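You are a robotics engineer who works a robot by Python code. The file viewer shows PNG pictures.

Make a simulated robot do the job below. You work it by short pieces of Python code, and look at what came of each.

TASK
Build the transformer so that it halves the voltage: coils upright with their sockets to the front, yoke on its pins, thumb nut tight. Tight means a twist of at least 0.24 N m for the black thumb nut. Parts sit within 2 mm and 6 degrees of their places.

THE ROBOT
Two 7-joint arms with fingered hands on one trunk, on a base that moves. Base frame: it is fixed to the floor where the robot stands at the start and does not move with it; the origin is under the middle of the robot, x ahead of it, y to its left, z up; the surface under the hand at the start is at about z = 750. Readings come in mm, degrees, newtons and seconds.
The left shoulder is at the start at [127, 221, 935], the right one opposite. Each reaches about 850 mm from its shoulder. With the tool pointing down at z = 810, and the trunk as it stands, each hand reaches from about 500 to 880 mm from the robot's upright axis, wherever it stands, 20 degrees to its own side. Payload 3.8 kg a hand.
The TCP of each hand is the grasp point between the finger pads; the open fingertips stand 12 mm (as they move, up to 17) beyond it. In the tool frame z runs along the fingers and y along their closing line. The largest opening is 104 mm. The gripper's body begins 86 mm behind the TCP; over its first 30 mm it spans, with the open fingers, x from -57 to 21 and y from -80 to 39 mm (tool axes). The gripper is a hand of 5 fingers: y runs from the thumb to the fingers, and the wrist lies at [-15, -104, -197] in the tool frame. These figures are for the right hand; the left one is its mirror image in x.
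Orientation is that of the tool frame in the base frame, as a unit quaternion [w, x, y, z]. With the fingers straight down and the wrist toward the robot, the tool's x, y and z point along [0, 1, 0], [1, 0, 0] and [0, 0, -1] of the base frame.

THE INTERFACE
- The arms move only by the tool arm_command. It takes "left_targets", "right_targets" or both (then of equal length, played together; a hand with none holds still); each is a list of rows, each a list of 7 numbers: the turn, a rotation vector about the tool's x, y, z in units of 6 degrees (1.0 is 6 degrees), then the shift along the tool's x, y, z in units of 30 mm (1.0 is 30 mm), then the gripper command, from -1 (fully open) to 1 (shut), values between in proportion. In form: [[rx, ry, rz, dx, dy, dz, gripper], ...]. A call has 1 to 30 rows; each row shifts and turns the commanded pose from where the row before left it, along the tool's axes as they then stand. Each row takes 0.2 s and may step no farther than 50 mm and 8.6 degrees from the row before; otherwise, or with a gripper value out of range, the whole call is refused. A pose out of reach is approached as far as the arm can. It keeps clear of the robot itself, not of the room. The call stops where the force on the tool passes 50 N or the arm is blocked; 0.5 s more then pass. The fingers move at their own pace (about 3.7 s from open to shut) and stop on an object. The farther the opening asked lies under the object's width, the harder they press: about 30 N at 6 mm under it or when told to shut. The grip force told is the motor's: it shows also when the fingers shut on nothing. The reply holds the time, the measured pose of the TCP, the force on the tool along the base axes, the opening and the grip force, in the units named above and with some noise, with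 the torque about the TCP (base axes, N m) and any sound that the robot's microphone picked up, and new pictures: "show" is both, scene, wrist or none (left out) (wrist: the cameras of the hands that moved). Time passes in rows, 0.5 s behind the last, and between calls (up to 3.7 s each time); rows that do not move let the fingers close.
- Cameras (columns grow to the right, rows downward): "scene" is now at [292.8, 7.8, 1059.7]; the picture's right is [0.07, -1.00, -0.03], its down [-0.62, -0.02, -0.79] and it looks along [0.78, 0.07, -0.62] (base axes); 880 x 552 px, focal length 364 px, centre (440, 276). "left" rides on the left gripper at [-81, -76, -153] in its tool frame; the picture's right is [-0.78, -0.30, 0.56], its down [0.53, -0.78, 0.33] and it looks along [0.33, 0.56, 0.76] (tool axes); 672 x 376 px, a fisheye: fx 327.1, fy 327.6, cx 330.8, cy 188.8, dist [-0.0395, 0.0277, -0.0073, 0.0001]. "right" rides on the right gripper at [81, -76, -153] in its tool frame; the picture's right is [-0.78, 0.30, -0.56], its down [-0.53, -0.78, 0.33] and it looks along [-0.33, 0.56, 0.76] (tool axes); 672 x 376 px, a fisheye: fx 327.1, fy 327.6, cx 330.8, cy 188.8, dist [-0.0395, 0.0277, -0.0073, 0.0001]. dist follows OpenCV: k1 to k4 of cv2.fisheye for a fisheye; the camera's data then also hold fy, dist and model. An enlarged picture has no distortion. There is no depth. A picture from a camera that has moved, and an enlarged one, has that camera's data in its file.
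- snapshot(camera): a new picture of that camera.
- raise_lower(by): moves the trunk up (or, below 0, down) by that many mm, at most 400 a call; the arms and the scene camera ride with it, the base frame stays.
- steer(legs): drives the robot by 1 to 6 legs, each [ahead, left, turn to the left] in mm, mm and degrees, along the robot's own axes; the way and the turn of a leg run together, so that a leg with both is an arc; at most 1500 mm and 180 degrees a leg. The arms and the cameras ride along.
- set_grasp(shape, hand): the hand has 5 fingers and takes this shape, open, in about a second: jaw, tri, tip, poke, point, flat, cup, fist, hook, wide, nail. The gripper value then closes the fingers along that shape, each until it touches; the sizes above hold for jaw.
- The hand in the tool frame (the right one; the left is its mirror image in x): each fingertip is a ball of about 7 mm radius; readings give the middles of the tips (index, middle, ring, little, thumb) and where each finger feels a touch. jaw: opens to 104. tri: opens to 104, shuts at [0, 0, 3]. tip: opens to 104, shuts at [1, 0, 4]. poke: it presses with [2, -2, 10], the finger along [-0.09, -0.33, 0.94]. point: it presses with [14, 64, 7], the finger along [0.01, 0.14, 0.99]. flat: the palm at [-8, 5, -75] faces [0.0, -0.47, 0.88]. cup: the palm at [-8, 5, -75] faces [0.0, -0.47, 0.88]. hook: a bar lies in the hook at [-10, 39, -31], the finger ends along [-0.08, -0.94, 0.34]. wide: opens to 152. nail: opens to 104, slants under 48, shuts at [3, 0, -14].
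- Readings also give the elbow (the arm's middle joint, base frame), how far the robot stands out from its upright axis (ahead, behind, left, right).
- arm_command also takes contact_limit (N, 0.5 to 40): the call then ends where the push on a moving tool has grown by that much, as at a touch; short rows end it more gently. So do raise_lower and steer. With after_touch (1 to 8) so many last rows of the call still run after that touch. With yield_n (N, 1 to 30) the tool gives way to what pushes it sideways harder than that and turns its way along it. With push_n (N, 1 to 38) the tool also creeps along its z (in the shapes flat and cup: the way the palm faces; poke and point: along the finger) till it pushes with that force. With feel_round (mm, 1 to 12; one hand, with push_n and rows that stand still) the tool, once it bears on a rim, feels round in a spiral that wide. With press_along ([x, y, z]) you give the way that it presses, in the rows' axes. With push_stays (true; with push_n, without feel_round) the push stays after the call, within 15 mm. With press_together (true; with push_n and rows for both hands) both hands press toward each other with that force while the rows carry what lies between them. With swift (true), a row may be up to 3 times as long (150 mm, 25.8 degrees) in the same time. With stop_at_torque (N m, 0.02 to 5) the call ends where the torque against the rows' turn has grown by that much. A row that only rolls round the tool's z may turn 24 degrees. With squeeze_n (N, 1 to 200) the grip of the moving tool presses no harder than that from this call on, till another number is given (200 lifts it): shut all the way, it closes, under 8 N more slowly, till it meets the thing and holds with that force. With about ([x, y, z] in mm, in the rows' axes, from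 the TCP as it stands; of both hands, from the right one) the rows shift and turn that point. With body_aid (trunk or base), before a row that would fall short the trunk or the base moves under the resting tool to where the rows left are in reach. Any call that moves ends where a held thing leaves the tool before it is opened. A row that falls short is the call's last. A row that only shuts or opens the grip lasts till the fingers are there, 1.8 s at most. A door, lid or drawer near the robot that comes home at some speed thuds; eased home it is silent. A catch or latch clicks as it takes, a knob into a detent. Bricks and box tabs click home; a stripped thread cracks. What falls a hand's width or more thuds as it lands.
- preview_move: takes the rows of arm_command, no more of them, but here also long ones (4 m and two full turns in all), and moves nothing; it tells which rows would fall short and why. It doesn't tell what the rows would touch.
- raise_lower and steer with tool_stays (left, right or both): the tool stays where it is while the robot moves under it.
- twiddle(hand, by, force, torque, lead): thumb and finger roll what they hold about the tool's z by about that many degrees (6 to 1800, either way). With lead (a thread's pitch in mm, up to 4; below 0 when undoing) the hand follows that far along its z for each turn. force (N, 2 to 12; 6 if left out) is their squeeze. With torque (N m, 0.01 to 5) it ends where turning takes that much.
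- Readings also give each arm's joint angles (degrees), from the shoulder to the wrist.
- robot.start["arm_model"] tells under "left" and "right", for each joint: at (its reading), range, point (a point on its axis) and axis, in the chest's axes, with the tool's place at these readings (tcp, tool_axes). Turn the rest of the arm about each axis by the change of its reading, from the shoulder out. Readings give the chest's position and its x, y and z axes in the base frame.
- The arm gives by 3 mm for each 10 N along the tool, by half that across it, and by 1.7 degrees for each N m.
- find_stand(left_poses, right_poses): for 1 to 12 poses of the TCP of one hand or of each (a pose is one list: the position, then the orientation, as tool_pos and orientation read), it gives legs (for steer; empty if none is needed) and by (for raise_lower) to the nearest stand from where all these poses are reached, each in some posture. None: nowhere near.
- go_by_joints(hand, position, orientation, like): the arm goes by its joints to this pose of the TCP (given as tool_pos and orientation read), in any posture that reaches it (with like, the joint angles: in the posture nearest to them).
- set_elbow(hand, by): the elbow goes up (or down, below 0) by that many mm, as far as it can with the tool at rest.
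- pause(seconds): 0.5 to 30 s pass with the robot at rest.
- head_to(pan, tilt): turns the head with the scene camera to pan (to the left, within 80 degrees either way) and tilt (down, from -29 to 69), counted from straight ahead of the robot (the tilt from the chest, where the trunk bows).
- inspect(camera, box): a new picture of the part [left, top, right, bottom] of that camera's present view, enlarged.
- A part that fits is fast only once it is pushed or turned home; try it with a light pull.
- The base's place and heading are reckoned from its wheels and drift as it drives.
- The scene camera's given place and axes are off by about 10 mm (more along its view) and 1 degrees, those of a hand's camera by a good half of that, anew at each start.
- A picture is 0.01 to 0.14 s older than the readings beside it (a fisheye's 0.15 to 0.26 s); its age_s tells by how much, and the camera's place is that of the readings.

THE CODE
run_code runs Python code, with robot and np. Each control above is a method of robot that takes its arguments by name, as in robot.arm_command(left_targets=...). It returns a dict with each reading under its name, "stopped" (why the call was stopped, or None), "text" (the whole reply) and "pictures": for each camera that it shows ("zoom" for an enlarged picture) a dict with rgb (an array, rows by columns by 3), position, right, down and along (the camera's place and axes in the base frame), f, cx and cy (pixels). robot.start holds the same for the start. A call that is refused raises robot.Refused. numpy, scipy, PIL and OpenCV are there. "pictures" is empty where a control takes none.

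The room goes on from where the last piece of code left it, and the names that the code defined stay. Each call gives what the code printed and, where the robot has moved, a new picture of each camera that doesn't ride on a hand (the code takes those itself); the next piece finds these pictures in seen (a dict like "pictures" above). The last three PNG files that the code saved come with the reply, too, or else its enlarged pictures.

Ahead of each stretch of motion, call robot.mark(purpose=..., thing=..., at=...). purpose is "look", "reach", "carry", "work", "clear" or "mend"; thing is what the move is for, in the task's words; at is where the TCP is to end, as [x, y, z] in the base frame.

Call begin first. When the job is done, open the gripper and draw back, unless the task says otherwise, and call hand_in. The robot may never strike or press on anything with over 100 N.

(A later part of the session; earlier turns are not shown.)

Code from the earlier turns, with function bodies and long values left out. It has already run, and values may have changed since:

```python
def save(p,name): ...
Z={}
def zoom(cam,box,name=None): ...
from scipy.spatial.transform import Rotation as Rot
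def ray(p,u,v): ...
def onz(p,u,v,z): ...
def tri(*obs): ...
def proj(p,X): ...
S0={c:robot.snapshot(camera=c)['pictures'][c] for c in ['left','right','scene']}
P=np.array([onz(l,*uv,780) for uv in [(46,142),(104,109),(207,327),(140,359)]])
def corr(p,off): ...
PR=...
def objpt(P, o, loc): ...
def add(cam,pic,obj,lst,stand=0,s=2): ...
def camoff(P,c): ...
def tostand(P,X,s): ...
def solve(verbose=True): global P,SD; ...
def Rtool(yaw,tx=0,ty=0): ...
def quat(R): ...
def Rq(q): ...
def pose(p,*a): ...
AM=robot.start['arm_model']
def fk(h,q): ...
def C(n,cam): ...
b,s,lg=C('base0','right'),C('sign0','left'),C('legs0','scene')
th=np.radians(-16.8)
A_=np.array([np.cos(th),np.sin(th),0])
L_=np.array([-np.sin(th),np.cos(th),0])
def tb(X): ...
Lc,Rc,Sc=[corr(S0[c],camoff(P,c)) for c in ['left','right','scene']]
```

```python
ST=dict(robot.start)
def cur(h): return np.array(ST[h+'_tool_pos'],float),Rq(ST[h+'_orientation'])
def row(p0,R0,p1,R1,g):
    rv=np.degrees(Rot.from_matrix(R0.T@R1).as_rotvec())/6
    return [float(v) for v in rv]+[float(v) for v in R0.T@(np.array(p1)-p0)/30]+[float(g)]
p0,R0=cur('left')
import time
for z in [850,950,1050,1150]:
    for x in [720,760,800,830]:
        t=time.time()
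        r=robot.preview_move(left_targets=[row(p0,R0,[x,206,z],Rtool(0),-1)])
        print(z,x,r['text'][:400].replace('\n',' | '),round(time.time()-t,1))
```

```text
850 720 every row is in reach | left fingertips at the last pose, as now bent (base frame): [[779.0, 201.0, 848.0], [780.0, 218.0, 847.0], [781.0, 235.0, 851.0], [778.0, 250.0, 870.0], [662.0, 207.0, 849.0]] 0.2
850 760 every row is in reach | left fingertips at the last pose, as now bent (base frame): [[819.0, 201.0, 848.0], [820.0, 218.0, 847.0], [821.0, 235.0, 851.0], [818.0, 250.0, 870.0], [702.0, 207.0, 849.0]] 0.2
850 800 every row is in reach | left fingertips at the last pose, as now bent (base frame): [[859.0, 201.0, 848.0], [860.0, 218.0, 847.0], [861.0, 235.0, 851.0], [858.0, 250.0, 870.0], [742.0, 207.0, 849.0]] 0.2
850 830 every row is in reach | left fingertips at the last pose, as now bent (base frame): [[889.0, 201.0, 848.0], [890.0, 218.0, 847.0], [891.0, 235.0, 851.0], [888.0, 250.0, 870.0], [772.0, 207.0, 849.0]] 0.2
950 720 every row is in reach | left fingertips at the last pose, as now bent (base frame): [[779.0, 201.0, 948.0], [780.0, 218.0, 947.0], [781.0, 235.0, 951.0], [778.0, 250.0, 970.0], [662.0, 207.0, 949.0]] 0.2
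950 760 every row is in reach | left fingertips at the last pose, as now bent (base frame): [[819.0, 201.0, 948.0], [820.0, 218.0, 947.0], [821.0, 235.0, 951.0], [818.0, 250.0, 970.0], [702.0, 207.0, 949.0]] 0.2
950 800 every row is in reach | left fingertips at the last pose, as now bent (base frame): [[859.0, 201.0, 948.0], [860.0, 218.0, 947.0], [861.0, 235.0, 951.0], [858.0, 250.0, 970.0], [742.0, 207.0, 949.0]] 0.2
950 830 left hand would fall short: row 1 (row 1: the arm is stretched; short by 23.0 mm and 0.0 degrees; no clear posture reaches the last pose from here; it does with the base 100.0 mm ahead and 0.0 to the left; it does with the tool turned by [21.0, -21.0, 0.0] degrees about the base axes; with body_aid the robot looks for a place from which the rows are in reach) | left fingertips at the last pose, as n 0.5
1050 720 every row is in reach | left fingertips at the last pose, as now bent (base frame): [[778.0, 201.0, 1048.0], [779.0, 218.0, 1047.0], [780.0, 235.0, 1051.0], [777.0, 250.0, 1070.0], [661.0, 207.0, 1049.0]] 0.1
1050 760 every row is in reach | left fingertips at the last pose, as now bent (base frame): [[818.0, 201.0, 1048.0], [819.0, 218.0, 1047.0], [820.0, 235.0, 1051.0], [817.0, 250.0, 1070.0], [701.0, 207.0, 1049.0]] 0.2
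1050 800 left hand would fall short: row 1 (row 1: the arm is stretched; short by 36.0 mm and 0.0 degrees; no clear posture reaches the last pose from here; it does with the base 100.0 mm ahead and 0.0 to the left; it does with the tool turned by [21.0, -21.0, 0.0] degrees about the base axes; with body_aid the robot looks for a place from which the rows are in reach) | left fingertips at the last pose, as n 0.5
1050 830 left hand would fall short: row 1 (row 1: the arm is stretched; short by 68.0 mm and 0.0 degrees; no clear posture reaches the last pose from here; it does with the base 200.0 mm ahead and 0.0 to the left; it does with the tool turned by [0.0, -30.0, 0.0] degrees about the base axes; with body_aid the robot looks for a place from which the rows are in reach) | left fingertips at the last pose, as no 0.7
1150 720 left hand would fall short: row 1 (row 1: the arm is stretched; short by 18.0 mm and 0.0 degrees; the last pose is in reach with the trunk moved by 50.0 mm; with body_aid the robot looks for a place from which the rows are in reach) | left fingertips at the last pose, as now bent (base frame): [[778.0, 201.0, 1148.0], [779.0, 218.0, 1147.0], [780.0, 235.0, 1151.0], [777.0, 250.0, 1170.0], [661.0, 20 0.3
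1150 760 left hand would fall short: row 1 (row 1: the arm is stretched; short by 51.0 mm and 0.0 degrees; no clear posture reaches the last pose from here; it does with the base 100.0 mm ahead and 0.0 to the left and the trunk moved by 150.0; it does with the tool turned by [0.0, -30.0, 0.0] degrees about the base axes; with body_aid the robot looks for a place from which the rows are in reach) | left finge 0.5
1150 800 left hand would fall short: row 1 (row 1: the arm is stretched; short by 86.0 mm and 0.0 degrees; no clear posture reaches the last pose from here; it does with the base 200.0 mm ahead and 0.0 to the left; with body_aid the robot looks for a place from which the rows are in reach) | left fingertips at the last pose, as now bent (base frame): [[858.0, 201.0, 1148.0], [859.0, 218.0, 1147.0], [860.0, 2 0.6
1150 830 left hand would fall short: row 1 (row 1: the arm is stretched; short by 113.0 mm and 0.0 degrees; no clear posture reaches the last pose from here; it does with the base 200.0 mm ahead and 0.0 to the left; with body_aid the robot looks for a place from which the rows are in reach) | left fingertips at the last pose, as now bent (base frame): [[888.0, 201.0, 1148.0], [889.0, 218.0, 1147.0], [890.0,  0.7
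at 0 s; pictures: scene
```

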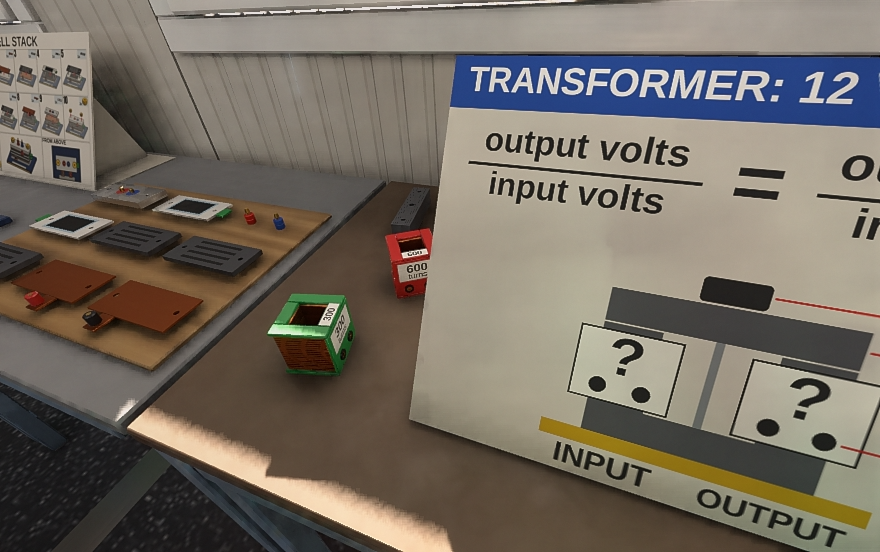

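```python
import re
def probe(x,z):
    t=robot.preview_move(left_targets=[row(p0,R0,np.array([x,221,z])-Rtool(0,60)@np.array([15,-104,-197])*0-RT@np.array([15,-104,-197]),RT,-1)])['text']
    if t.startswith('every'): return 'ok'
    m=re.search(r'in reach with the trunk moved by (-?[\d.]+)',t)
    return str(int(float(m.group(1)))) if m else ('post' if 'no clear posture' not in t else '-')
RT=Rtool(0,50);print(RT[:,2]); 
if RT[0,2]<0: RT=Rtool(0,-50)
t=time.time()
for z in [1150,1200,1250,1300,1350,1400,1500,1600,1700]:
    print(z,[(x,probe(x,z)) for x in (range(620,720,15) if z<1420 else range(480,660,25))],round(time.time()-t))
```

```text
[-0.8  0.  -0.6]
1150 [(620, 'ok'), (635, 'ok'), (650, 'ok'), (665, 'ok'), (680, 'ok'), (695, 'ok'), (710, 'ok')] 1
1200 [(620, 'ok'), (635, 'ok'), (650, 'ok'), (665, 'ok'), (680, 'ok'), (695, '-'), (710, '-')] 3
1250 [(620, 'ok'), (635, 'ok'), (650, 'ok'), (665, 'ok'), (680, '-'), (695, '-'), (710, '-')] 5
1300 [(620, 'ok'), (635, '50'), (650, '50'), (665, '-'), (680, '-'), (695, '-'), (710, '-')] 9
1350 [(620, '100'), (635, '150'), (650, '-'), (665, '-'), (680, '-'), (695, '-'), (710, '-')] 14
1400 [(620, '200'), (635, '-'), (650, '-'), (665, '-'), (680, '-'), (695, '-'), (710, '-')] 18
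1500 [(480, '150'), (505, '200'), (530, '250'), (555, '200'), (580, '250'), (605, '350'), (630, '-'), (655, '-')] 23
1600 [(480, '300'), (505, '350'), (530, '400'), (555, '350'), (580, '400'), (605, '-'), (630, '-'), (655, '-')] 29
1700 [(480, '400'), (505, '350'), (530, '400'), (555, '-'), (580, '-'), (605, '-'), (630, '-'), (655, '-')] 35
at 0 s; pictures: scene
```

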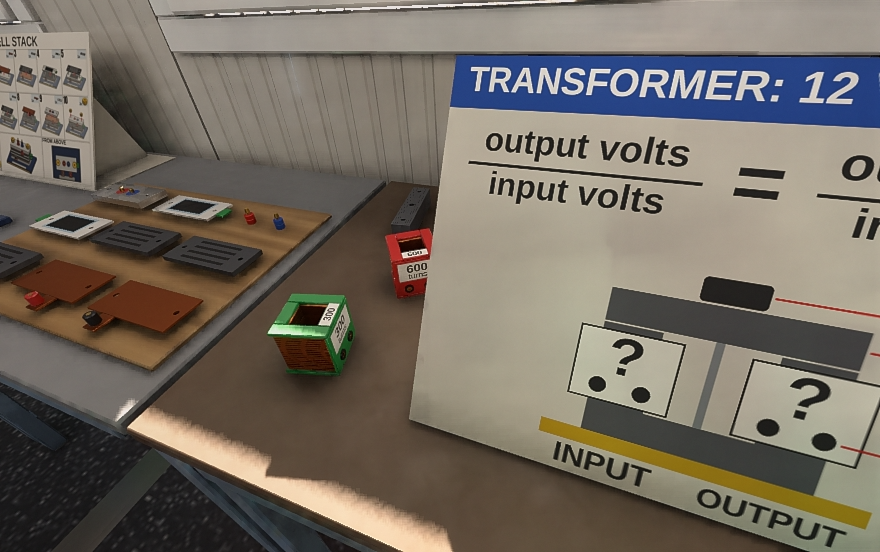

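```python
def upd(r,show=True):
    ST.update({k:v for k,v in r.items() if k!='pictures'})
    if show: print(r['text'])
    return r
robot.mark(purpose='reach',thing='300-turn coil',at=[579,191,1083])
r=upd(robot.raise_lower(by=280,tool_stays='left'))
```

```text
time: 4.8
left_tool_pos: [580.8, 192.2, 1081.5]
left_orientation: [-0.001, 0.707, 0.707, -0.001]
left_contact_force: [-0.5, -0.1, -0.5]
left_moment: [0.0, -0.02, -0.01]
left_gripper_width: 103.6
left_finger_force: 0.1
left_shape: jaw
left_fingertips: [[-5.5, 58.0, 3.4], [10.5, 59.1, 4.7], [28.2, 60.4, 0.1], [42.1, 57.0, -18.9], [0.4, -58.8, 2.1]]
left_joint angles: [80.5, 48.8, -70.7, 97.7, 56.4, -75.6, 47.8]
left_elbow: [234.4, 421.7, 1219.0]
right_tool_pos: [493.8, -224.9, 1377.6]
right_orientation: [0.0, 0.707, 0.707, 0.001]
right_contact_force: [0.7, 0.0, -0.7]
right_moment: [0.0, 0.01, 0.02]
right_gripper_width: 103.7
right_finger_force: 0.0
right_shape: jaw
right_fingertips: [[5.3, 57.7, 2.2], [-11.3, 59.0, 4.2], [-28.0, 59.3, 0.0], [-42.4, 56.4, -19.0], [-0.4, -59.0, 2.3]]
right_joint angles: [113.8, 46.0, -62.1, 88.4, -101.9, 105.7, -142.0]
right_elbow: [225.3, -416.6, 1350.2]
trunk travel left (down, up): [-329.0, 128.0]
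robot x, y, heading: [3.8, 0.0, 0.2]
stands out: [656.0, 316.0, 497.0, 490.0]
chest position: [-16.8, -0.5, 1255.7]
chest axes: [[0.999, 0.0, -0.0454], [0.0, 1.0, 0.0], [0.0454, 0.0, 0.999]]
head pan, tilt: [4.1, 13.6]
at 5 s; pictures: scene
```

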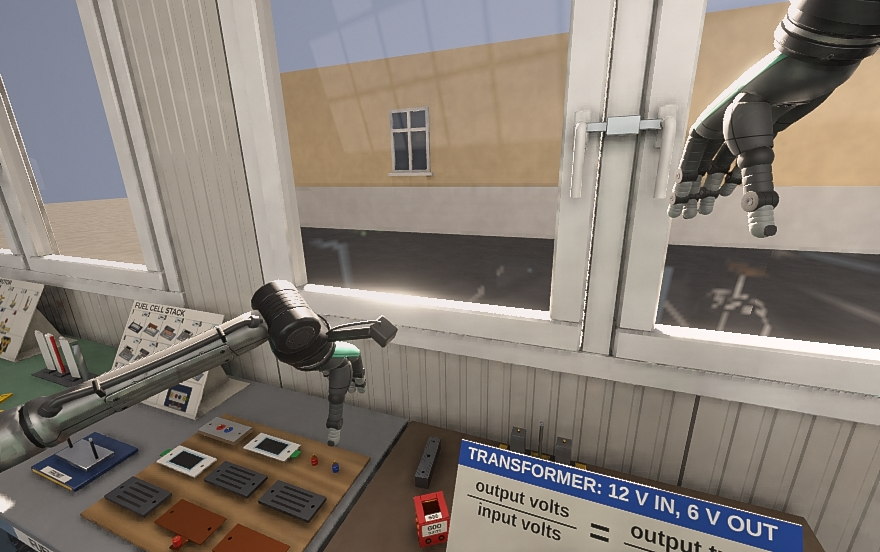

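```python
print({k:v for k,v in seen['scene'].items() if k!='rgb'})
Z['s1']=seen['scene']
p=zoom('scene',[130,260,420,460],'arm1')
p=zoom('left',[400,100,672,376],'sign1')
p=zoom('right',[0,0,400,376],'right1')
```

```text
{'position': array([ 129.3,    7.8, 1432.8]), 'right': array([ 0.1, -1. , -0. ]), 'down': array([-0.3, -0. , -1. ]), 'along': array([ 1. ,  0.1, -0.3]), 'f': 364.3, 'cx': 440.0, 'cy': 276.0, 'age_s': 0.043}
at 5 s; pictures: arm1.png, sign1.png, right1.png
```

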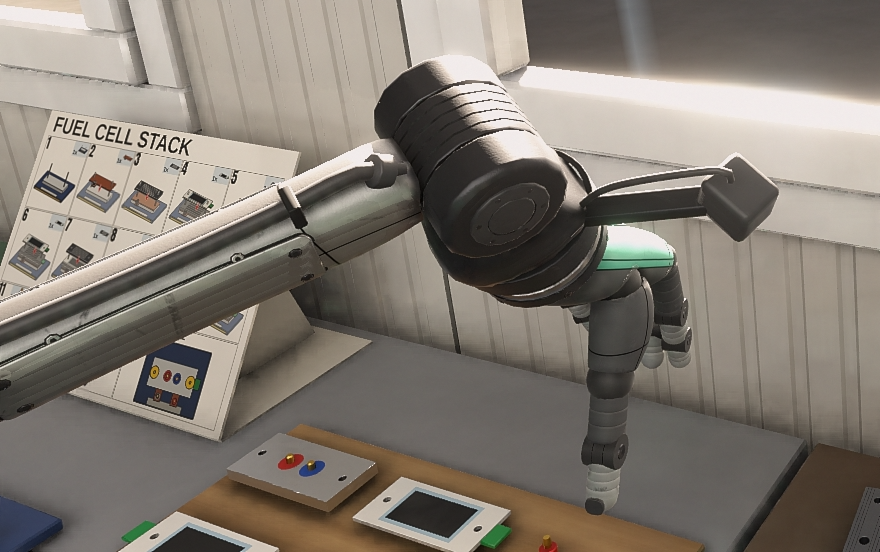

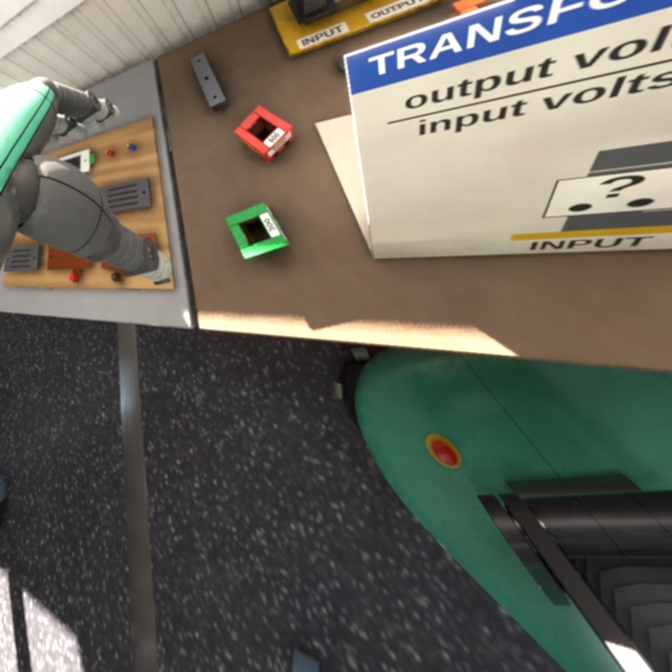

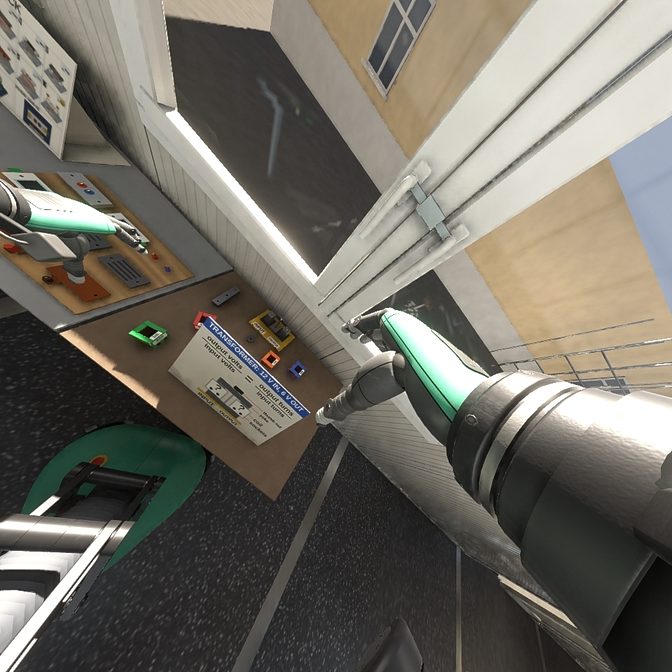

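```python
Rn=robot.snapshot(camera='right')['pictures']['right'];Z['Rn1']=Rn
def zoomat(cam,X,half,name,pic=None):
    if pic is None: pic=robot.snapshot(camera=cam)['pictures'][cam]
    u,v=proj(corr(pic,camoff(P,cam)),X)[0];H,W=pic['rgb'].shape[:2]
    box=[int(max(0,u-half)),int(max(0,v-half)),int(min(W,u+half)),int(min(H,v+half))]
    return zoom(cam,box,name)
p=zoomat('right',[745,-150,790],62,'rc1',Rn)
p=zoom('right',[0,230,200,376],'base1')
p=zoom('scene',[400,300,700,500],'wall1')
```

```text
at 5 s; pictures: rc1.png, base1.png, wall1.png
```

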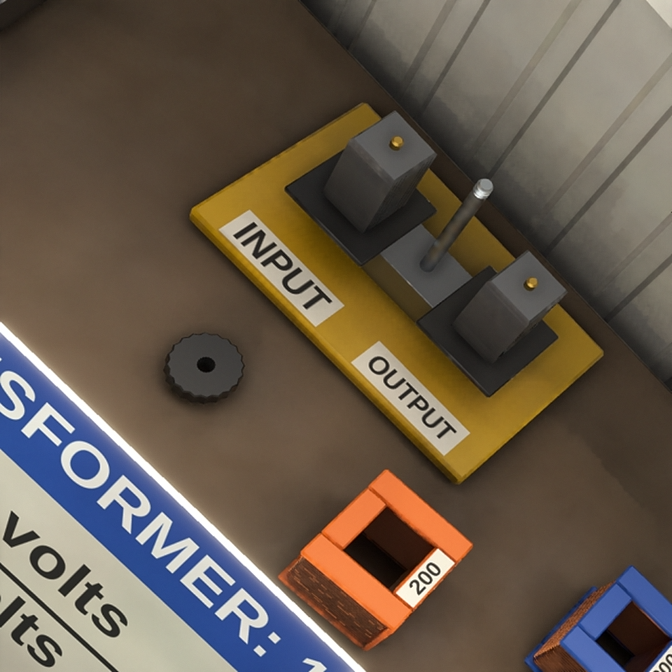

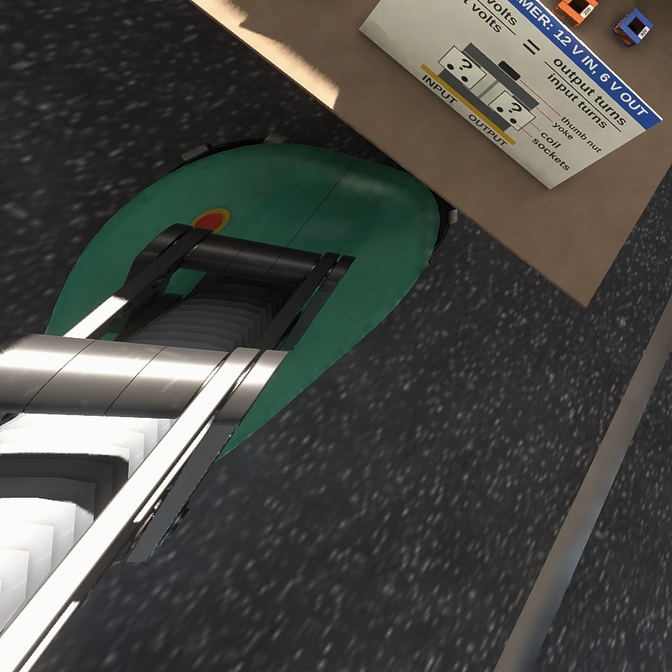

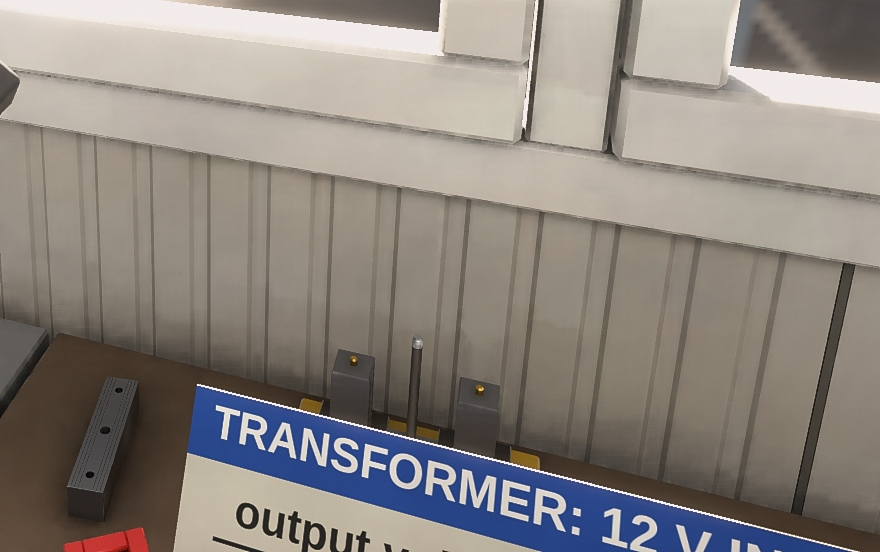

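```python
def picnoise(n,st=0.5,sr=0.1):
    for i in range(6): PR[f'@{n}{i}']=(0,st if i<3 else sr)
add('right','rc1','core',[('0,sp,zpin',(397,142)),('0,-sp,zpin',(531,283)),('0,0,zstud',(485,185)),('-pf,pl,zp',(191,211)),('-pf,-pl,zp',(459,480)),('pb,pl,zp',(363,102)),('pb,-pl,zp',(604,352)),('-sh/2,sp+sh/2,zsh',(285,187)),('-sh/2,-sp-sh/2,zsh',(490,393)),('sh/2,-sp-sh/2,zsh',(558,335))])
add('scene','wall1','core',[('0,sp,zpin',(354,357)),('0,-sp,zpin',(480,386)),('0,0,zstud',(418,339))])
add('scene','wall1','yoke',[('0,-sp,yH',(90,475)),('0,0,yH',(105,430)),('0,sp,yH',(119,390))])
solve()
rc=C('rc1','right')
for z in [760,765,770]:
    c=onz(rc,205,364,z);print('nut',c,tb(c),np.linalg.norm(onz(rc,166,364,z)-onz(rc,244,366,z)))
print('orange',tb(onz(rc,386,549,811)))
print('mullion',tb(tri((C('a','left'),334,166),(C('wall1','scene'),523,140))[0]),tri((C('a','left'),334,166),(C('wall1','scene'),523,140))[1])
print('link',tri((C('base1','right'),176,223),(C('sign1','left'),479,497)))
b=C('base1','right')
for z in [600,700,800,850,900,1000]: print(z,onz(b,290,350,z),onz(b,354,257,z))
print('behind',tb(onz(C('sign1','left'),305,655,0)),tb(onz(C('sign1','left'),5,490,0)))
a1=C('arm1','scene')
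def chest(): return np.array(ST['chest position'],float),np.array(ST['chest axes'],float).T
cp,cR=chest();t,Rm,pts=fk('left',ST['left_joint angles']);print(cR@t+cp,(cR@pts.T).T+cp)
W=(cR@pts.T).T+cp;print(proj(a1,W[4:]),(W[5]-a1['position'])@a1['along']/a1['f'])
```

```text
zt=753.77(3.6), W=56.65(0.4), H=58.99(0.7), hole=30.47(0.5), sp=47.79(0.3), leg=28.63(0.3), zleg=109.09(2.1), zsh=43.98(2.1), sh=54.17(0.4), zpin=114.85(2.1), zstud=148.13(2.1), yL=125.41(1.2), yW=28.82(0.5), yH=29.25(1.0), pl=98.83(0.6), pf=58.95(0.8), pb=58.93(1.2), zp=11.81(2.3), green_x=533.50(3.4), green_y=163.69(3.0), green_a=87.85(0.4), red_x=655.48(3.7), red_y=76.00(3.0), red_a=17.94(0.5), yoke_x=812.59(4.5), yoke_y=98.00(3.3), yoke_a=-98.59(0.3), core_x=793.41(4.2), core_y=-151.12(3.4), core_a=-16.54(0.3), scene0=1.34(3.3), scene1=3.65(2.9), scene2=-4.88(2.8), scene3=-0.64(0.2), scene4=-0.48(0.3), scene5=0.86(0.1), left0=1.46(3.0), left1=-0.80(3.0), left2=2.56(3.2), left3=-0.03(0.3), left4=0.58(0.2), left5=-0.02(0.3), right0=-1.16(3.0), right1=-0.28(3.0), right2=-4.92(3.3), right3=0.24(0.2), right4=0.63(0.2), right5=-0.09(0.2)
rms 0.5496500156443648
nut [698.3 -90.1 760. ] [694.5 115.6 760. ] 35.493219452448734
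nut [696.5 -90.4 765. ] [692.9 114.8 765. ] 35.26410917683042
nut [694.6 -90.7 770. ] [691.2 113.9 770. ] 35.03499890121204
orange [675.5 -15.2 811. ]
mullion [ 894.6   21.  1033.9] [2.5, 2.5]
link (array([125.3, 119.4, 473.3]), [0.9, 0.9])
600 [  52.9 -136.3  600. ] [ 160.9 -134.7  600. ]
700 [  91.5 -136.8  700. ] [ 188.  -135.4  700. ]
800 [ 130.2 -137.3  800. ] [ 215.1 -136.   800. ]
850 [ 149.5 -137.5  850. ] [ 228.7 -136.4  850. ]
900 [ 168.9 -137.7  900. ] [ 242.2 -136.7  900. ]
1000 [ 207.5 -138.2 1000. ] [ 269.3 -137.3 1000. ]
behind [-539.8  572.9    0. ] [-582.3 1855.6    0. ]
[ 579.3  191.6 1080.9] [[  22.7  151.6 1254. ]
 [  22.7  220.6 1254. ]
 [  79.1  286.6 1242. ]
 [ 233.4  422.  1218.9]
 [ 325.6  366.3 1235.6]
 [ 475.1  206.4 1278.3]
 [ 508.1  206.4 1234.3]]
[[-337.4  505.8]
 [ 462.6  155.1]
 [ 513.8  218.5]] 0.39288179078095936
at 5 s; pictures: none, as the robot has not moved
```

```python
def rodr(a,t):
    K=np.array([[0,-a[2],a[1]],[a[2],0,-a[0]],[-a[1],a[0],0]]);return np.eye(3)+np.sin(t)*K+(1-np.cos(t))*K@K
_M={h:(np.array(AM[h]['point']),np.array(AM[h]['axis'])/np.linalg.norm(AM[h]['axis'],axis=1)[:,None],np.array(AM[h]['at']),np.array(AM[h]['range'])) for h in AM}
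def FK(h,q,ch):
    Pp,Ax,at,_=_M[h];t,Rm=ch[0].copy(),ch[1].copy();pts=[];axs=[]
    for i in range(7):
        pts.append(Rm@Pp[i]+t);axs.append(Rm@Ax[i]);Ri=rodr(Ax[i],np.radians(q[i]-at[i]))
        t=Rm@(Pp[i]-Ri@Pp[i])+t;Rm=Rm@Ri
    return Rm@np.array(AM[h]['tcp'])+t,Rm@np.array(AM[h]['tool_axes']).T,np.array(pts),np.array(axs)
def IK(h,q,ch,p,R,it=40):
    q=np.array(q,float);rg=_M[h][3]
    for k in range(it):
        t,Rm,pts,axs=FK(h,q,ch)
        e=np.r_[(p-t)/300,Rot.from_matrix(R@Rm.T).as_rotvec()]
        n=np.linalg.norm(e)
        if n<1e-3: break
        if n>0.3: e*=0.3/n
        J=np.vstack([np.cross(axs,t-pts).T/300,axs.T]);free=np.ones(7)
        for _ in range(3):
            Jf=J*free;dq=np.degrees(Jf.T@np.linalg.solve(Jf@Jf.T+1e-3*np.eye(6),e))
            bad=((q+dq<rg[:,0]+3)|(q+dq>rg[:,1]-3))&(free>0)
            if not bad.any():break
            free[bad]=0
        q=np.clip(q+dq,rg[:,0]+3,rg[:,1]-3)
    return q,n
def fb(a,l,z): return A_*a+L_*l+np.array([0,0,z])
SG0=fb(422,190,753);SGu=fb(573,190,1016)-SG0;SGl=np.linalg.norm(SGu);SGu/=SGl
def dsign(X):
    d=X-SG0;u=np.clip(d@SGu,0,SGl);v=np.clip(d@L_,-425,0)
    return np.linalg.norm(d-u[:,None]*SGu-v[:,None]*L_,axis=1)-2
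def seg(a,b,n=8): return np.linspace(a,b,n)
def clear(h,q,ch):
    t,R,pts,axs=FK(h,q,ch);m=1 if h=='left' else -1
    T=lambda x,y,z:t+R@np.array([m*x,y,z])
    parts={'upper':(seg(pts[1],pts[3]),50),'fore':(seg(pts[3],pts[5],20),32),'wrist':(seg(pts[5]-28*axs[5],pts[5]+28*axs[5]),36),'flange':(seg(pts[5],pts[5]-80*axs[6]),40),
      'cam':(seg(T(15,-65,-145),T(-85,-83,-163)),20),'palm':(np.vstack([seg(T(0,-45,-115),T(0,35,-70)),seg(T(38,-45,-115),T(38,35,-70))]),25),'thumb':(seg(T(0,-55,-90),T(0,-58,0)),15),
      'fing':(np.vstack([seg(T(-10,60,-50),T(-6,60,3)),seg(T(45,60,-50),T(43,60,-19))]),13)}
    return {k:float(dsign(X).min()-r) for k,(X,r) in parts.items()}
cp,cR=chest();CP0=cp-np.array([3.8,0,0])
def chest_at(a0,l0,psi):
    Rz=rodr([0,0,1],np.radians(psi-16.8));return fb(a0,l0,0)+Rz@CP0,Rz@cR
print(Rtool(0,0,20)@np.array([15,-104,-197]),Rtool(0,15,0)@np.array([15,-104,-197]))
def sim(h,q,ch,keys,verbose=False):
    t,R=FK(h,q,ch)[:2];out=[]
    for name,p,ang in keys:
        R1=Rtool(*ang);p=np.array(p,float);rv=Rot.from_matrix(R1@R.T).as_rotvec()
        n=int(max(np.linalg.norm(p-t)/40,np.degrees(np.linalg.norm(rv))/8,1))+1;mc=(999,'');me=0
        for s in np.linspace(0,1,n+1)[1:]:
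            q,e=IK(h,q,ch,t+(p-t)*s,Rot.from_rotvec(rv*s).as_matrix()@R,12);c=clear(h,q,ch);k=min(c,key=c.get)
            mc=min(mc,(round(c[k]),k));me=max(me,e)
        t,R=p,R1;out.append((name,mc,round(me*300),q))
        if verbose: print(name,mc,round(me*300),q,tb(FK(h,q,ch)[2][3]))
    return out
G=objpt(P,'green',(0,0,0));RD=objpt(P,'red',(0,0,0));YK=objpt(P,'yoke',(0,0,0));CI=objpt(P,'core','0,sp,0');CO=objpt(P,'core','0,-sp,0');CC=objpt(P,'core',(0,0,0));NT=np.array([696,-90,753.])
up=lambda X,z:X+np.array([0,0,z])
def plan(tg=-20,tr=-20,ty=0):
    return [('g0',up(G,300),(45,0,tg/2)),('g+',up(G,150),(88,0,tg)),('g',up(G,42),(88,0,tg)),('g++',up(G,170),(88,0,tg)),('mid',fb(600,330,940),(10,0,tg)),('mid2',fb(780,260,940),(-30,0,tg)),('o+',up(CO,200),(-16.5,0,tg)),('o',up(CO,86),(-16.5,0,tg)),('o+',up(CO,200),(-16.5,0,tg)),
     ('mid2',fb(780,270,930),(-16,0,tr)),('r+',up(RD,120),(18,0,tr)),('r',up(RD,42),(18,0,tr)),('r+',up(RD,120),(18,0,tr)),('mid2',fb(780,270,930),(-16,0,tr)),('i+',up(CI,170),(-16.5,0,tr)),('i',up(CI,86),(-16.5,0,tr)),('i+',up(CI,170),(-16.5,0,tr)),
     ('y+',up(YK,100),(-98.5,0,ty)),('y',up(YK,16),(-98.5,0,ty)),('y+',up(YK,170),(-60,0,ty)),('c+',up(CC,180),(-16.5,0,ty)),('c',up(CC,125),(-16.5,0,ty)),('c+',up(CC,180),(-16.5,0,ty)),('n+',up(NT,150),(-100,0,0)),('n',up(NT,10),(-100,0,0)),('n+',up(NT,170),(-100,0,0)),('cn',up(CC,155),(-70,0,0))]
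q0=ST['left_joint angles']
for stand in [(90,100,-30),(90,150,-45),(90,100,-45)]:
    print(stand);sim('left',q0,chest_at(*stand),plan(),True)
```

```text
[-104.   -53.3  190.2] [-49.5  15.  217.2]
(90, 100, -30)
g0 (40, 'thumb') 96 [   4.5   97.1   -3.7  138.4   71.9 -111.9  141.6] [ 386.3  518.6 1288.9]
g+ (41, 'thumb') 88 [ -43.8   56.3   10.5  138.4   20.4 -107.2  168.4] [ 258.2  541.6 1124.1]
g (38, 'cam') 62 [-24.6 -13.8   9.4 122.5 -49.2 -95.8 123. ] [ 94.1 277.2 987.3]
g++ (47, 'thumb') 16 [ -15.5  -18.     8.5  137.5  -61.4 -109.5  102.8] [122.7 236.3 979.6]
mid (43, 'thumb') 35 [-35.7  28.1  37.3 134.6  24.4 -70.8  61. ] [ 175.8  482.4 1043.8]
mid2 (99, 'thumb') 0 [ 11.1  58.    0.9  82.7  68.5 -55.5  13.8] [ 385.7  470.1 1105.5]
o+ (60, 'fore') 0 [ 41.7  33.4 -24.5  76.9  28.7 -64.6  51.1] [ 447.   322.6 1076.7]
o (-11, 'fore') 0 [ 37.6  28.4 -27.1  62.9  25.2 -48.4  50. ] [ 429.9  305.3 1053.6]
o+ (12, 'fore') 0 [ 41.7  33.4 -24.5  76.9  28.7 -64.6  51.1] [ 447.   322.6 1076.7]
mid2 (70, 'fore') 0 [  4.6  61.    0.5  88.9  56.5 -50.8  37.9] [ 374.2  485.6 1113.6]
r+ (24, 'cam') 0 [-30.3  42.6  10.7 128.2   5.  -72.   94.8] [ 239.4  501.4 1060.8]
r (-17, 'cam') 0 [-27.3  38.8   2.1 116.4  -3.5 -61.9  98.5] [ 232.8  484.6 1042.5]
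r+ (-2, 'cam') 0 [-30.4  43.2  10.6 128.2   5.1 -72.   95.4] [ 241.   502.9 1062.7]
mid2 (29, 'cam') 0 [  5.5  68.2  -7.   88.9  60.8 -45.2  42.4] [ 381.9  497.7 1143.8]
i+ (90, 'fore') 0 [ 31.8  48.1 -23.6  81.5  40.8 -55.9  49.1] [ 428.1  401.4 1089.3]
i (53, 'fore') 0 [ 29.5  42.6 -26.3  71.   37.9 -44.9  46.6] [ 419.   382.  1066.6]
i+ (62, 'fore') 0 [ 31.8  48.1 -23.6  81.5  40.8 -55.9  49.1] [ 428.1  401.4 1089.3]
y+ (97, 'cam') 0 [ 31.4  56.9 -19.9  48.3  97.5 -74.4 -85.3] [ 427.4  436.2 1120.3]
y (163, 'fore') 1 [  49.    42.3  -25.    10.9   91.9  -72.4 -107.5] [ 467.2  353.4 1118.9]
y+ (170, 'fore') 98 [ 66.9  47.4 -34.1   9.5  86.9 -71.7 -67.1] [ 491.5  358.3 1185. ]
c+ (128, 'fore') 124 [ 79.6  26.  -79.6   9.5  87.4 -51.7   9.5] [ 500.9  235.  1197.4]
c (81, 'fore') 74 [ 71.2  11.9 -40.6   9.5  23.5 -49.9  33.8] [ 478.1  178.2 1169.4]
c+ (103, 'fore') 80 [ 76.9  11.9 -37.2   9.5  21.6 -57.2  30.6] [ 484.8  175.9 1198.6]
n+ (99, 'fore') 109 [ 69.3  24.  -20.4   9.5  67.2 -80.8 -83.7] [ 496.4  246.5 1172.2]
n (19, 'fore') 86 [ 54.8  21.7 -19.9   9.5  74.9 -64.4 -93.9] [ 469.   249.8 1107.4]
n+ (32, 'fore') 99 [ 71.9  24.9 -29.9   9.5  75.4 -82.3 -82. ] [ 499.   245.3 1182.2]
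cn (109, 'fore') 87 [ 73.3  21.9 -37.8   9.5  72.5 -57.5 -51.5] [ 496.4  226.5 1184.1]
(90, 150, -45)
g0 (9, 'fing') 151 [ 118.8   90.  -133.7  138.9   64.3 -108.7  160.4] [ 485.7  479.3 1245. ]
g+ (27, 'thumb') 191 [  45.   108.5  -61.4  138.9   77.5 -108.7  166.5] [ 436.   519.4 1313.6]
g (57, 'thumb') 261 [  45.   103.8  -61.4  138.9   76.1 -108.7  166.5] [ 450.5  511.4 1296.2]
g++ (63, 'thumb') 238 [  45.   109.5  -61.4  138.9   77.8 -108.7  166.5] [ 432.8  520.9 1317.3]
mid (37, 'thumb') 156 [  83.4  132.8 -116.8  138.9   21.6  -48.5  114.9] [ 296.9  583.4 1269.4]
mid2 (99, 'thumb') 0 [ 62.7 101.7 -87.8  95.1  94.2 -21.1  30.9] [ 447.5  517.4 1270.1]
o+ (105, 'wrist') 0 [ 67.4  69.1 -77.7  88.   47.8 -49.6  86.5] [ 530.8  392.5 1204. ]
o (53, 'fore') 0 [ 58.5  60.6 -81.6  75.3  38.1 -37.3  95. ] [ 529.7  361.8 1162.9]
o+ (68, 'wrist') 0 [ 67.8  69.1 -78.2  88.   47.9 -49.5  86.6] [ 530.9  392.4 1204.6]
mid2 (96, 'wrist') 0 [ 57.4 102.8 -85.5 100.5  59.3 -22.9  76.4] [ 445.5  518.5 1276.6]
r+ (24, 'cam') 0 [  61.9  102.  -107.9  135.    11.5  -68.6  152.8] [ 442.1  522.2 1263. ]
r (-17, 'cam') 0 [  58.1   88.8 -114.6  122.5    4.2  -66.6  164.9] [ 479.5  484.6 1225.3]
r+ (-2, 'cam') 0 [  63.   102.  -108.8  135.    11.5  -68.6  152.5] [ 441.4  522.7 1262.2]
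mid2 (29, 'cam') 0 [ 56.2 102.8 -84.5 100.4  59.3 -22.7  76.7] [ 445.9  518.  1277.7]
i+ (89, 'wrist') 0 [ 61.1  82.3 -79.8  93.   49.6 -37.9  85.4] [ 504.2  451.6 1222.9]
i (68, 'wrist') 0 [ 54.5  74.5 -83.2  83.2  39.2 -29.3  95.2] [ 513.4  425.6 1191.3]
i+ (68, 'wrist') 0 [ 61.6  82.3 -80.4  93.   49.6 -37.9  85.4] [ 504.2  451.5 1223.2]
y+ (93, 'wrist') 0 [ 57.1  90.2 -94.   67.4 155.3 -47.8 -96.4] [ 481.3  483.8 1235.9]
y (203, 'cam') 0 [  31.    76.3  -72.6   51.1  160.   -48.4 -105.9] [ 493.3  450.7 1173.5]
y+ (140, 'cam') 0 [ 34.9 109.1 -71.9  95.8 134.3 -17.7 -38.5] [ 440.3  514.9 1317.2]
c+ (91, 'cam') 111 [-52.9 134.2  -3.1  78.8 157.3  -5.5  14.7] [ 537.9  311.7 1344.5]
c (131, 'wrist') 108 [-62.9 134.2   1.7  75.3 157.3  -1.2  15.2] [ 547.1  300.1 1311.7]
c+ (143, 'wrist') 111 [-52.9 134.2  -3.1  78.8 157.3  -5.5  14.7] [ 537.9  311.7 1344.5]
n+ (34, 'cam') 93 [-51.7 104.6  21.3  93.9 134.9 -27.1 -56.6] [ 516.9  430.9 1280.6]
n (-13, 'cam') 79 [-57.4 110.8  10.3  97.1 160.5  -9.3 -80.8] [ 527.9  407.5 1283.1]
n+ (-13, 'cam') 54 [-38.6 113.3   3.6  95.6 154.8 -24.1 -68.7] [ 518.8  411.4 1322.9]
cn (58, 'cam') 0 [-60.6 126.9  15.9  75.2 158.2 -13.7 -39.2] [ 544.9  330.4 1310.6]
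(90, 100, -45)
g0 (30, 'thumb') 143 [  60.8  120.3  -63.7  136.2   78.7 -101.4  130.5] [ 377.   500.4 1330.7]
g+ (23, 'thumb') 138 [ 119.7  136.1 -143.1  136.2   31.6 -111.3  162.9] [ 294.7  511.9 1142.6]
g (84, 'flange') 110 [ 108.4  143.  -143.1  139.9   27.2  -97.1  162.9] [ 246.4  523.8 1170.7]
g++ (100, 'thumb') 97 [ 112.4  140.6 -143.1  139.9   25.  -101.8  162.9] [ 262.8  520.3 1158.9]
mid (43, 'cam') 81 [  77.2  141.3 -114.5  139.1   20.9  -39.9  113.3] [ 257.   532.8 1298.3]
mid2 (99, 'thumb') 0 [-16.3 121.4 -44.6  92.2  61.   18.   91.2] [ 488.   381.9 1374.3]
o+ (103, 'wrist') 0 [-50.4 115.7  20.4  92.5  56.1 -28.8 105.2] [ 530.8  336.9 1313.8]
o (72, 'wrist') 32 [-61.  135.7   4.   87.4  21.3 -16.6 162.3] [ 545.1  243.1 1321.1]
o+ (84, 'wrist') 0 [-45.5 142.9  -7.4  92.6  29.1 -10.1 161.2] [ 521.4  234.2 1386.1]
mid2 (109, 'wrist') 0 [  4.6 114.1 -53.7  98.    1.9  -2.6 150. ] [ 464.7  428.1 1352. ]
r+ (24, 'cam') 0 [ 22.8 109.8 -78.8 135.    6.6 -58.5 166. ] [ 446.9  457.7 1323.1]
r (-17, 'cam') 0 [ 36.4  95.4 -97.9 122.4  -1.1 -60.1 168.9] [ 465.2  451.9 1250.1]
r+ (-2, 'cam') 0 [ 39.4 109.4 -92.8 134.9   6.8 -59.1 160.1] [ 431.   474.5 1308.3]
mid2 (29, 'cam') 0 [  9.5 112.7 -56.4  98.   39.   -3.4 110.8] [ 460.4  436.1 1345.3]
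i+ (89, 'wrist') 0 [-30.9 104.2  -2.5  94.7  51.4 -22.1  98.8] [ 504.6  398.3 1296.3]
i (71, 'wrist') 0 [-62.6 118.4   6.5  84.9   1.  -13.8 165.2] [ 539.6  323.6 1286.8]
i+ (89, 'flange') 0 [-38.4 126.2 -14.1  94.6   9.2 -10.2 163.8] [ 521.6  319.5 1361. ]
y+ (97, 'cam') 0 [ 14.8  91.5 -57.4  61.3 -15.7  52.8  74.6] [ 479.8  435.9 1240.4]
y (203, 'cam') 0 [ 18.1  74.5 -56.6  42.7 -22.6  55.9  70.3] [ 484.   406.7 1160.3]
y+ (140, 'cam') 0 [  7.9 115.8 -62.   91.6  17.2  20.   87.2] [ 456.3  433.7 1358.3]
c+ (91, 'cam') 0 [-47.7 140.   -1.1  90.8  71.2 -27.  105.3] [ 527.2  240.8 1374. ]
c (76, 'wrist') 0 [-58.7 139.5   3.3  85.7  62.2 -25.8 114.7] [ 541.   227.3 1335.2]
c+ (89, 'wrist') 0 [-47.7 140.5  -1.5  90.8  71.4 -26.5 105.6] [ 526.9  238.8 1374.8]
n+ (34, 'cam') 0 [-36.  121.9 -13.7  95.3  17.   25.3  72.9] [ 518.6  339.3 1351.9]
n (7, 'cam') 116 [ -41.2   79.4    9.8   92.9 -105.4   23.   156.8] [ 454.   455.3 1198.6]
n+ (4, 'cam') 0 [-20.1  74.7  12.6  97.  -79.9  52.5 134.8] [ 459.3  443.5 1177.5]
cn (58, 'cam') 0 [  22.3   65.5  -20.9   78.2 -104.3   49.7  166.1] [ 493.7  378.  1140.4]
at 5 s; pictures: none, as the robot has not moved
```

```python
def handparts(t,R,m=1):
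    T=lambda x,y,z:t+R@np.array([m*x,y,z])
    return {'wrist':(T(15,-104,-197)[None],55),'flange':(seg(T(15,-104,-197),T(15,-56,-133)),40),
      'cam':(seg(T(15,-65,-145),T(-85,-83,-163)),20),'palm':(np.vstack([seg(T(0,-45,-115),T(0,35,-70)),seg(T(38,-45,-115),T(38,35,-70))]),25),'thumb':(seg(T(0,-55,-90),T(0,-58,0)),15),
      'fing':(np.vstack([seg(T(-10,60,-50),T(-6,60,3)),seg(T(45,60,-50),T(43,60,-19))]),13)}
def hc(t,R,m=1):
    c={k:float(dsign(X).min()-r) for k,(X,r) in handparts(t,R,m).items()};k=min(c,key=c.get);return f'{c[k]:4.0f}{k[:2]}'
for nm,X,yaw in [('red',up(RD,44),18),('green',up(G,44),88)]:
    print(nm,'ty:',list(range(-45,1,5)))
    for tx in [-20,-10,0,5,10,15,20,25]:
        print(tx,[hc(X,Rtool(yaw,tx,ty)) for ty in range(-45,1,5)])
print('nut')
for yaw in range(-170,-60,10): print(yaw,hc(up(NT,10),Rtool(yaw)),hc(up(NT,10),Rtool(yaw,0,10)),hc(up(NT,10),Rtool(yaw,0,-10)))
```

```text
red ty: [-45, -40, -35, -30, -25, -20, -15, -10, -5, 0]
-20 ['  28ca', '  19ca', '  12ca', '   5ca', '  -1ca', '  -9ca', ' -17ca', ' -21ca', ' -22ca', ' -20ca']
-10 ['  41ca', '  29ca', '  17ca', '   5ca', '  -4ca', ' -12ca', ' -21ca', ' -21ca', ' -16ca', ' -12fl']
0 ['  57ca', '  43ca', '  29ca', '  14ca', '  -1ca', ' -17ca', ' -14ca', '  -8ca', '  -3ca', '  -7wr']
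5 ['  66ca', '  52ca', '  37ca', '  22ca', '   7ca', '  -6ca', '  -7ca', '   0ca', '   6ca', '  -8wr']
10 ['  75ca', '  61ca', '  46ca', '  31ca', '  17ca', '   6ca', '   3ca', '   9ca', '  12wr', '  -5wr']
15 ['  82th', '  70ca', '  56ca', '  42ca', '  29ca', '  19ca', '  15ca', '  19ca', '  18wr', '   1wr']
20 ['  82th', '  80ca', '  66ca', '  53ca', '  41ca', '  32ca', '  29ca', '  31ca', '  27wr', '  10wr']
25 ['  83th', '  82th', '  77ca', '  64ca', '  54ca', '  46ca', '  43ca', '  45ca', '  37wr', '  23wr']
green ty: [-45, -40, -35, -30, -25, -20, -15, -10, -5, 0]
-20 ['  23th', '  22ca', '  12ca', '   0ca', ' -11ca', ' -20ca', ' -16ca', ' -14ca', ' -12ca', ' -20wr']
-10 ['  35th', '  36th', '  36th', '  26ca', '  16ca', '   8ca', '   5ca', '   7ca', '   9ca', '  -1wr']
0 ['  43th', '  43th', '  44th', '  45th', '  45th', '  39ca', '  34ca', '  34ca', '  31wr', '  19wr']
5 ['  46th', '  46th', '  47th', '  47th', '  48th', '  48th', '  49th', '  48ca', '  43wr', '  32wr']
10 ['  47th', '  48th', '  48th', '  49th', '  49th', '  50th', '  50th', '  51th', '  52th', '  46wr']
15 ['  48th', '  48th', '  49th', '  49th', '  50th', '  50th', '  51th', '  51th', '  52th', '  52th']
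20 ['  48th', '  48th', '  49th', '  49th', '  50th', '  50th', '  51th', '  52th', '  52th', '  53th']
25 ['  49th', '  49th', '  50th', '  50th', '  51th', '  51th', '  52th', '  53th', '  53th', '  54th']
nut
-170  139fi  136pa  142fi
-160  143fi  137pa  147fi
-150  128ca  127ca  136ca
-140  111ca  106ca  122ca
-130   92ca   84ca  106ca
-120   74ca   63ca   91ca
-110   58ca   43ca   77ca
-100   45ca   30ca   64ca
-90   35ca   21ca   53ca
-80   28ca   16ca   45ca
-70   24ca    7wr   39ca
at 5 s; pictures: none, as the robot has not moved
```

```python
print('here');o=sim('left',q0,chest(),[('g0',up(G,200),(80,0,-10)),('g+',up(G,130),(88,0,-10)),('g',up(G,46),(88,0,-10)),('g++',up(G,150),(88,0,-10)),('ride',[567,325,1110],(30,0,-10))],True)
q1=o[-1][3]
def plan(tg=-10,tr=-35,ty=0):
    return [('over',fb(740,110,1110),(-16.5,0,tg)),('o+',up(CO,180),(-16.5,0,tg)),('o',up(CO,90),(-16.5,0,tg)),('o+',up(CO,180),(-16.5,0,tg)),
     ('mid2',fb(740,250,930),(-10,0,tr)),('r+',up(RD,120),(18,0,tr)),('r',up(RD,44),(18,0,tr)),('r+',up(RD,120),(18,0,tr)),('mid2',fb(740,250,930),(-10,0,tr)),('i+',up(CI,170),(-16.5,0,tr)),('i',up(CI,88),(-16.5,0,tr)),('i+',up(CI,150),(-16.5,0,tr)),
     ('y+',up(YK,100),(-98.5,0,ty)),('y',up(YK,16),(-98.5,0,ty)),('y+',up(YK,170),(-80,0,ty)),('c+',up(CC,180),(-16.5,0,ty)),('c',up(CC,125),(-16.5,0,ty)),('c+',up(CC,180),(-16.5,0,ty)),('n+',up(NT,150),(-120,0,0)),('n',up(NT,10),(-120,0,0)),('n+',up(NT,170),(-120,0,0)),('cn',up(CC,155),(-70,0,0))]
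for stand in [(90,130,-35),(90,170,-35)]:
    print(stand);sim('left',q1,chest_at(*stand),plan(),True)
```

```text
here
g0 (69, 'thumb') 0 [  72.3   29.2  -81.6   89.7   40.5 -110.1  137.6] [ 167.5  403.  1164.8]
g+ (50, 'thumb') 0 [  66.7   23.7  -83.4   78.8   38.2 -106.3  144.7] [ 173.6  377.5 1135.1]
g (34, 'cam') 0 [ 60.9  18.3 -86.9  66.3  34.5 -96.  145.9] [ 173.7  349.7 1104.9]
g++ (39, 'cam') 0 [  68.1   24.6  -82.5   81.    39.2 -108.5  144.3] [ 174.1  382.  1142.5]
ride (79, 'thumb') 0 [ 85.5  65.5 -73.6 100.7  59.  -76.3  69. ] [  25.2  503.3 1244. ]
(90, 130, -35)
over (126, 'thumb') 0 [ 85.   70.6 -73.4 103.8  58.5 -77.6  72.2] [ 486.   446.7 1246.1]
o+ (102, 'wrist') 0 [ 72.9  49.4 -81.6  74.6  46.6 -57.   76.4] [ 513.2  350.5 1186.5]
o (48, 'fore') 0 [ 65.9  43.1 -84.2  63.7  41.8 -46.9  80. ] [ 506.   325.6 1152. ]
o+ (68, 'fore') 0 [ 73.   49.4 -81.7  74.6  46.6 -57.   76.4] [ 513.2  350.5 1186.7]
mid2 (67, 'wrist') 0 [ 55.6  95.4 -84.5 103.8  39.1 -15.1 104.1] [ 402.9  538.5 1255.1]
r+ (49, 'thumb') 0 [  56.8   95.8 -106.1  130.8   -7.3  -59.4  166.7] [ 395.4  543.6 1248.1]
r (29, 'cam') 13 [-20.5  79.3 -33.3 117.7 -16.3 -57.4 167.2] [ 391.   535.2 1179.8]
r+ (40, 'cam') 0 [-52.1  55.5  15.9 130.8  -6.  -55.8 131.3] [ 280.   565.6 1138.8]
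mid2 (55, 'cam') 0 [-62.2  81.   39.1 103.9  48.9 -20.2  86.9] [ 386.8  547.2 1221.4]
i+ (101, 'wrist') 2 [-62.6 121.7  21.3  84.7  -1.6  -6.  169. ] [ 501.7  407.3 1297.3]
i (84, 'flange') 63 [-62.6 124.9  16.   88.3   1.5 -11.  169. ] [ 505.7  394.9 1301.2]
i+ (93, 'flange') 39 [-62.6 122.7  19.8  85.6  -0.6  -7.4 169. ] [ 503.   403.4 1298.6]
y+ (108, 'cam') 58 [-62.9 111.8  12.9  62.    1.4  43.9  70. ] [ 481.3  453.4 1275.3]
y (199, 'cam') 412 [-59.2 115.8  -4.5  61.8  32.   30.4  45.9] [ 485.   445.1 1286.9]
y+ (176, 'cam') 56 [-32.4 109.6  -9.4  78.5  -8.7  34.5  95.8] [ 454.1  482.3 1313.6]
c+ (92, 'cam') 123 [-57.3 136.3   6.8  86.9  -1.5 -11.6 167.9] [ 509.6  348.9 1335.8]
c (75, 'flange') 119 [-62.2 136.3   8.6  87.   -1.  -15.3 167.9] [ 514.8  344.4 1318.7]
c+ (86, 'flange') 123 [-57.3 136.3   6.8  86.9  -1.5 -11.6 167.9] [ 509.6  348.9 1335.8]
n+ (51, 'cam') 105 [-62.9 138.   13.   74.8  11.4  44.   70.4] [ 516.2  333.2 1319.6]
n (13, 'cam') 99 [-62.9 138.    7.4  87.6  21.4  26.9  56.6] [ 516.1  335.9 1318.3]
n+ (15, 'cam') 73 [-58.9 138.9  10.2  76.7  12.3  44.9  71.1] [ 512.1  333.5 1335.2]
cn (69, 'cam') 19 [-62.9 142.5  13.2  72.4   8.8  14.5 118. ] [ 516.4  311.2 1325.6]
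(90, 170, -35)
over (126, 'thumb') 0 [ 85.9  63.5 -74.1 100.   56.5 -79.7  74.7] [ 502.2  454.1 1243.8]
o+ (102, 'wrist') 0 [ 73.9  42.2 -81.6  68.2  45.9 -58.   76.6] [ 516.4  353.6 1182.6]
o (46, 'fore') 0 [ 67.1  35.6 -84.   56.3  42.  -47.6  79.2] [ 505.2  327.2 1147.3]
o+ (66, 'fore') 0 [ 74.   42.2 -81.7  68.2  45.9 -58.   76.7] [ 516.4  353.6 1182.7]
mid2 (67, 'wrist') 0 [ 54.7  90.8 -81.4 104.8  34.6 -20.9 108.9] [ 418.1  566.6 1242.2]
r+ (49, 'thumb') 0 [ 46.3  88.8 -92.8 130.4  -3.4 -65.7 164.8] [ 418.3  565.1 1227.3]
r (29, 'cam') 0 [ 18.4  77.7 -71.4 117.4 -12.3 -63.4 168.1] [ 419.7  549.5 1170.2]
r+ (40, 'cam') 0 [ 21.7  88.7 -68.  130.4  -3.4 -65.6 164.3] [ 416.7  566.2 1225.6]
mid2 (55, 'cam') 0 [ 27.8  91.  -54.8 104.9  34.  -20.7 110. ] [ 419.   566.  1244.1]
i+ (89, 'wrist') 0 [ 42.7  63.3 -52.5  82.7  53.3 -31.6  72.5] [ 467.2  480.9 1149.4]
i (78, 'wrist') 0 [ 39.4  55.7 -55.2  71.   50.5 -22.3  70.5] [ 464.2  455.1 1116.2]
i+ (77, 'wrist') 0 [ 41.7  61.7 -53.1  80.3  52.2 -29.4  72.4] [ 466.6  475.9 1141.6]
y+ (97, 'wrist') 0 [ 33.7  70.3 -45.8  61.4 119.6 -57.6 -78.8] [ 450.2  514.  1163.3]
y (203, 'cam') 0 [ 34.9  57.2 -46.6  42.8 119.  -57.5 -90.8] [ 457.4  467.6 1116. ]
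y+ (176, 'cam') 0 [ 30.   85.5 -45.4  81.3 117.8 -43.6 -50.3] [ 429.7  554.8 1224.5]
c+ (90, 'fore') 0 [ 57.6  39.9 -53.3  71.1  29.4 -73.1  61.5] [ 497.9  360.2 1131.4]
c (53, 'fore') 0 [ 54.5  37.2 -55.   65.2  26.8 -66.4  63.3] [ 490.2  351.1 1114.9]
c+ (71, 'fore') 0 [ 57.6  39.9 -53.3  71.1  29.4 -73.1  61.5] [ 497.9  360.2 1131.4]
n+ (50, 'cam') 0 [ 49.9  52.8 -50.1  71.9  99.1 -67.4 -65. ] [ 485.3  429.9 1136.1]
n (41, 'cam') 0 [ 45.2  38.5 -51.5  47.  100.1 -60.1 -84.3] [ 471.8  372.  1087.7]
n+ (39, 'cam') 0 [ 51.3  54.1 -49.9  73.8  99.3 -68.8 -63.1] [ 487.1  433.7 1143.1]
cn (69, 'cam') 0 [ 58.5  45.4 -56.   60.7  73.  -49.2 -11.9] [ 500.   385.2 1143.1]
at 5 s; pictures: none, as the robot has not moved
```

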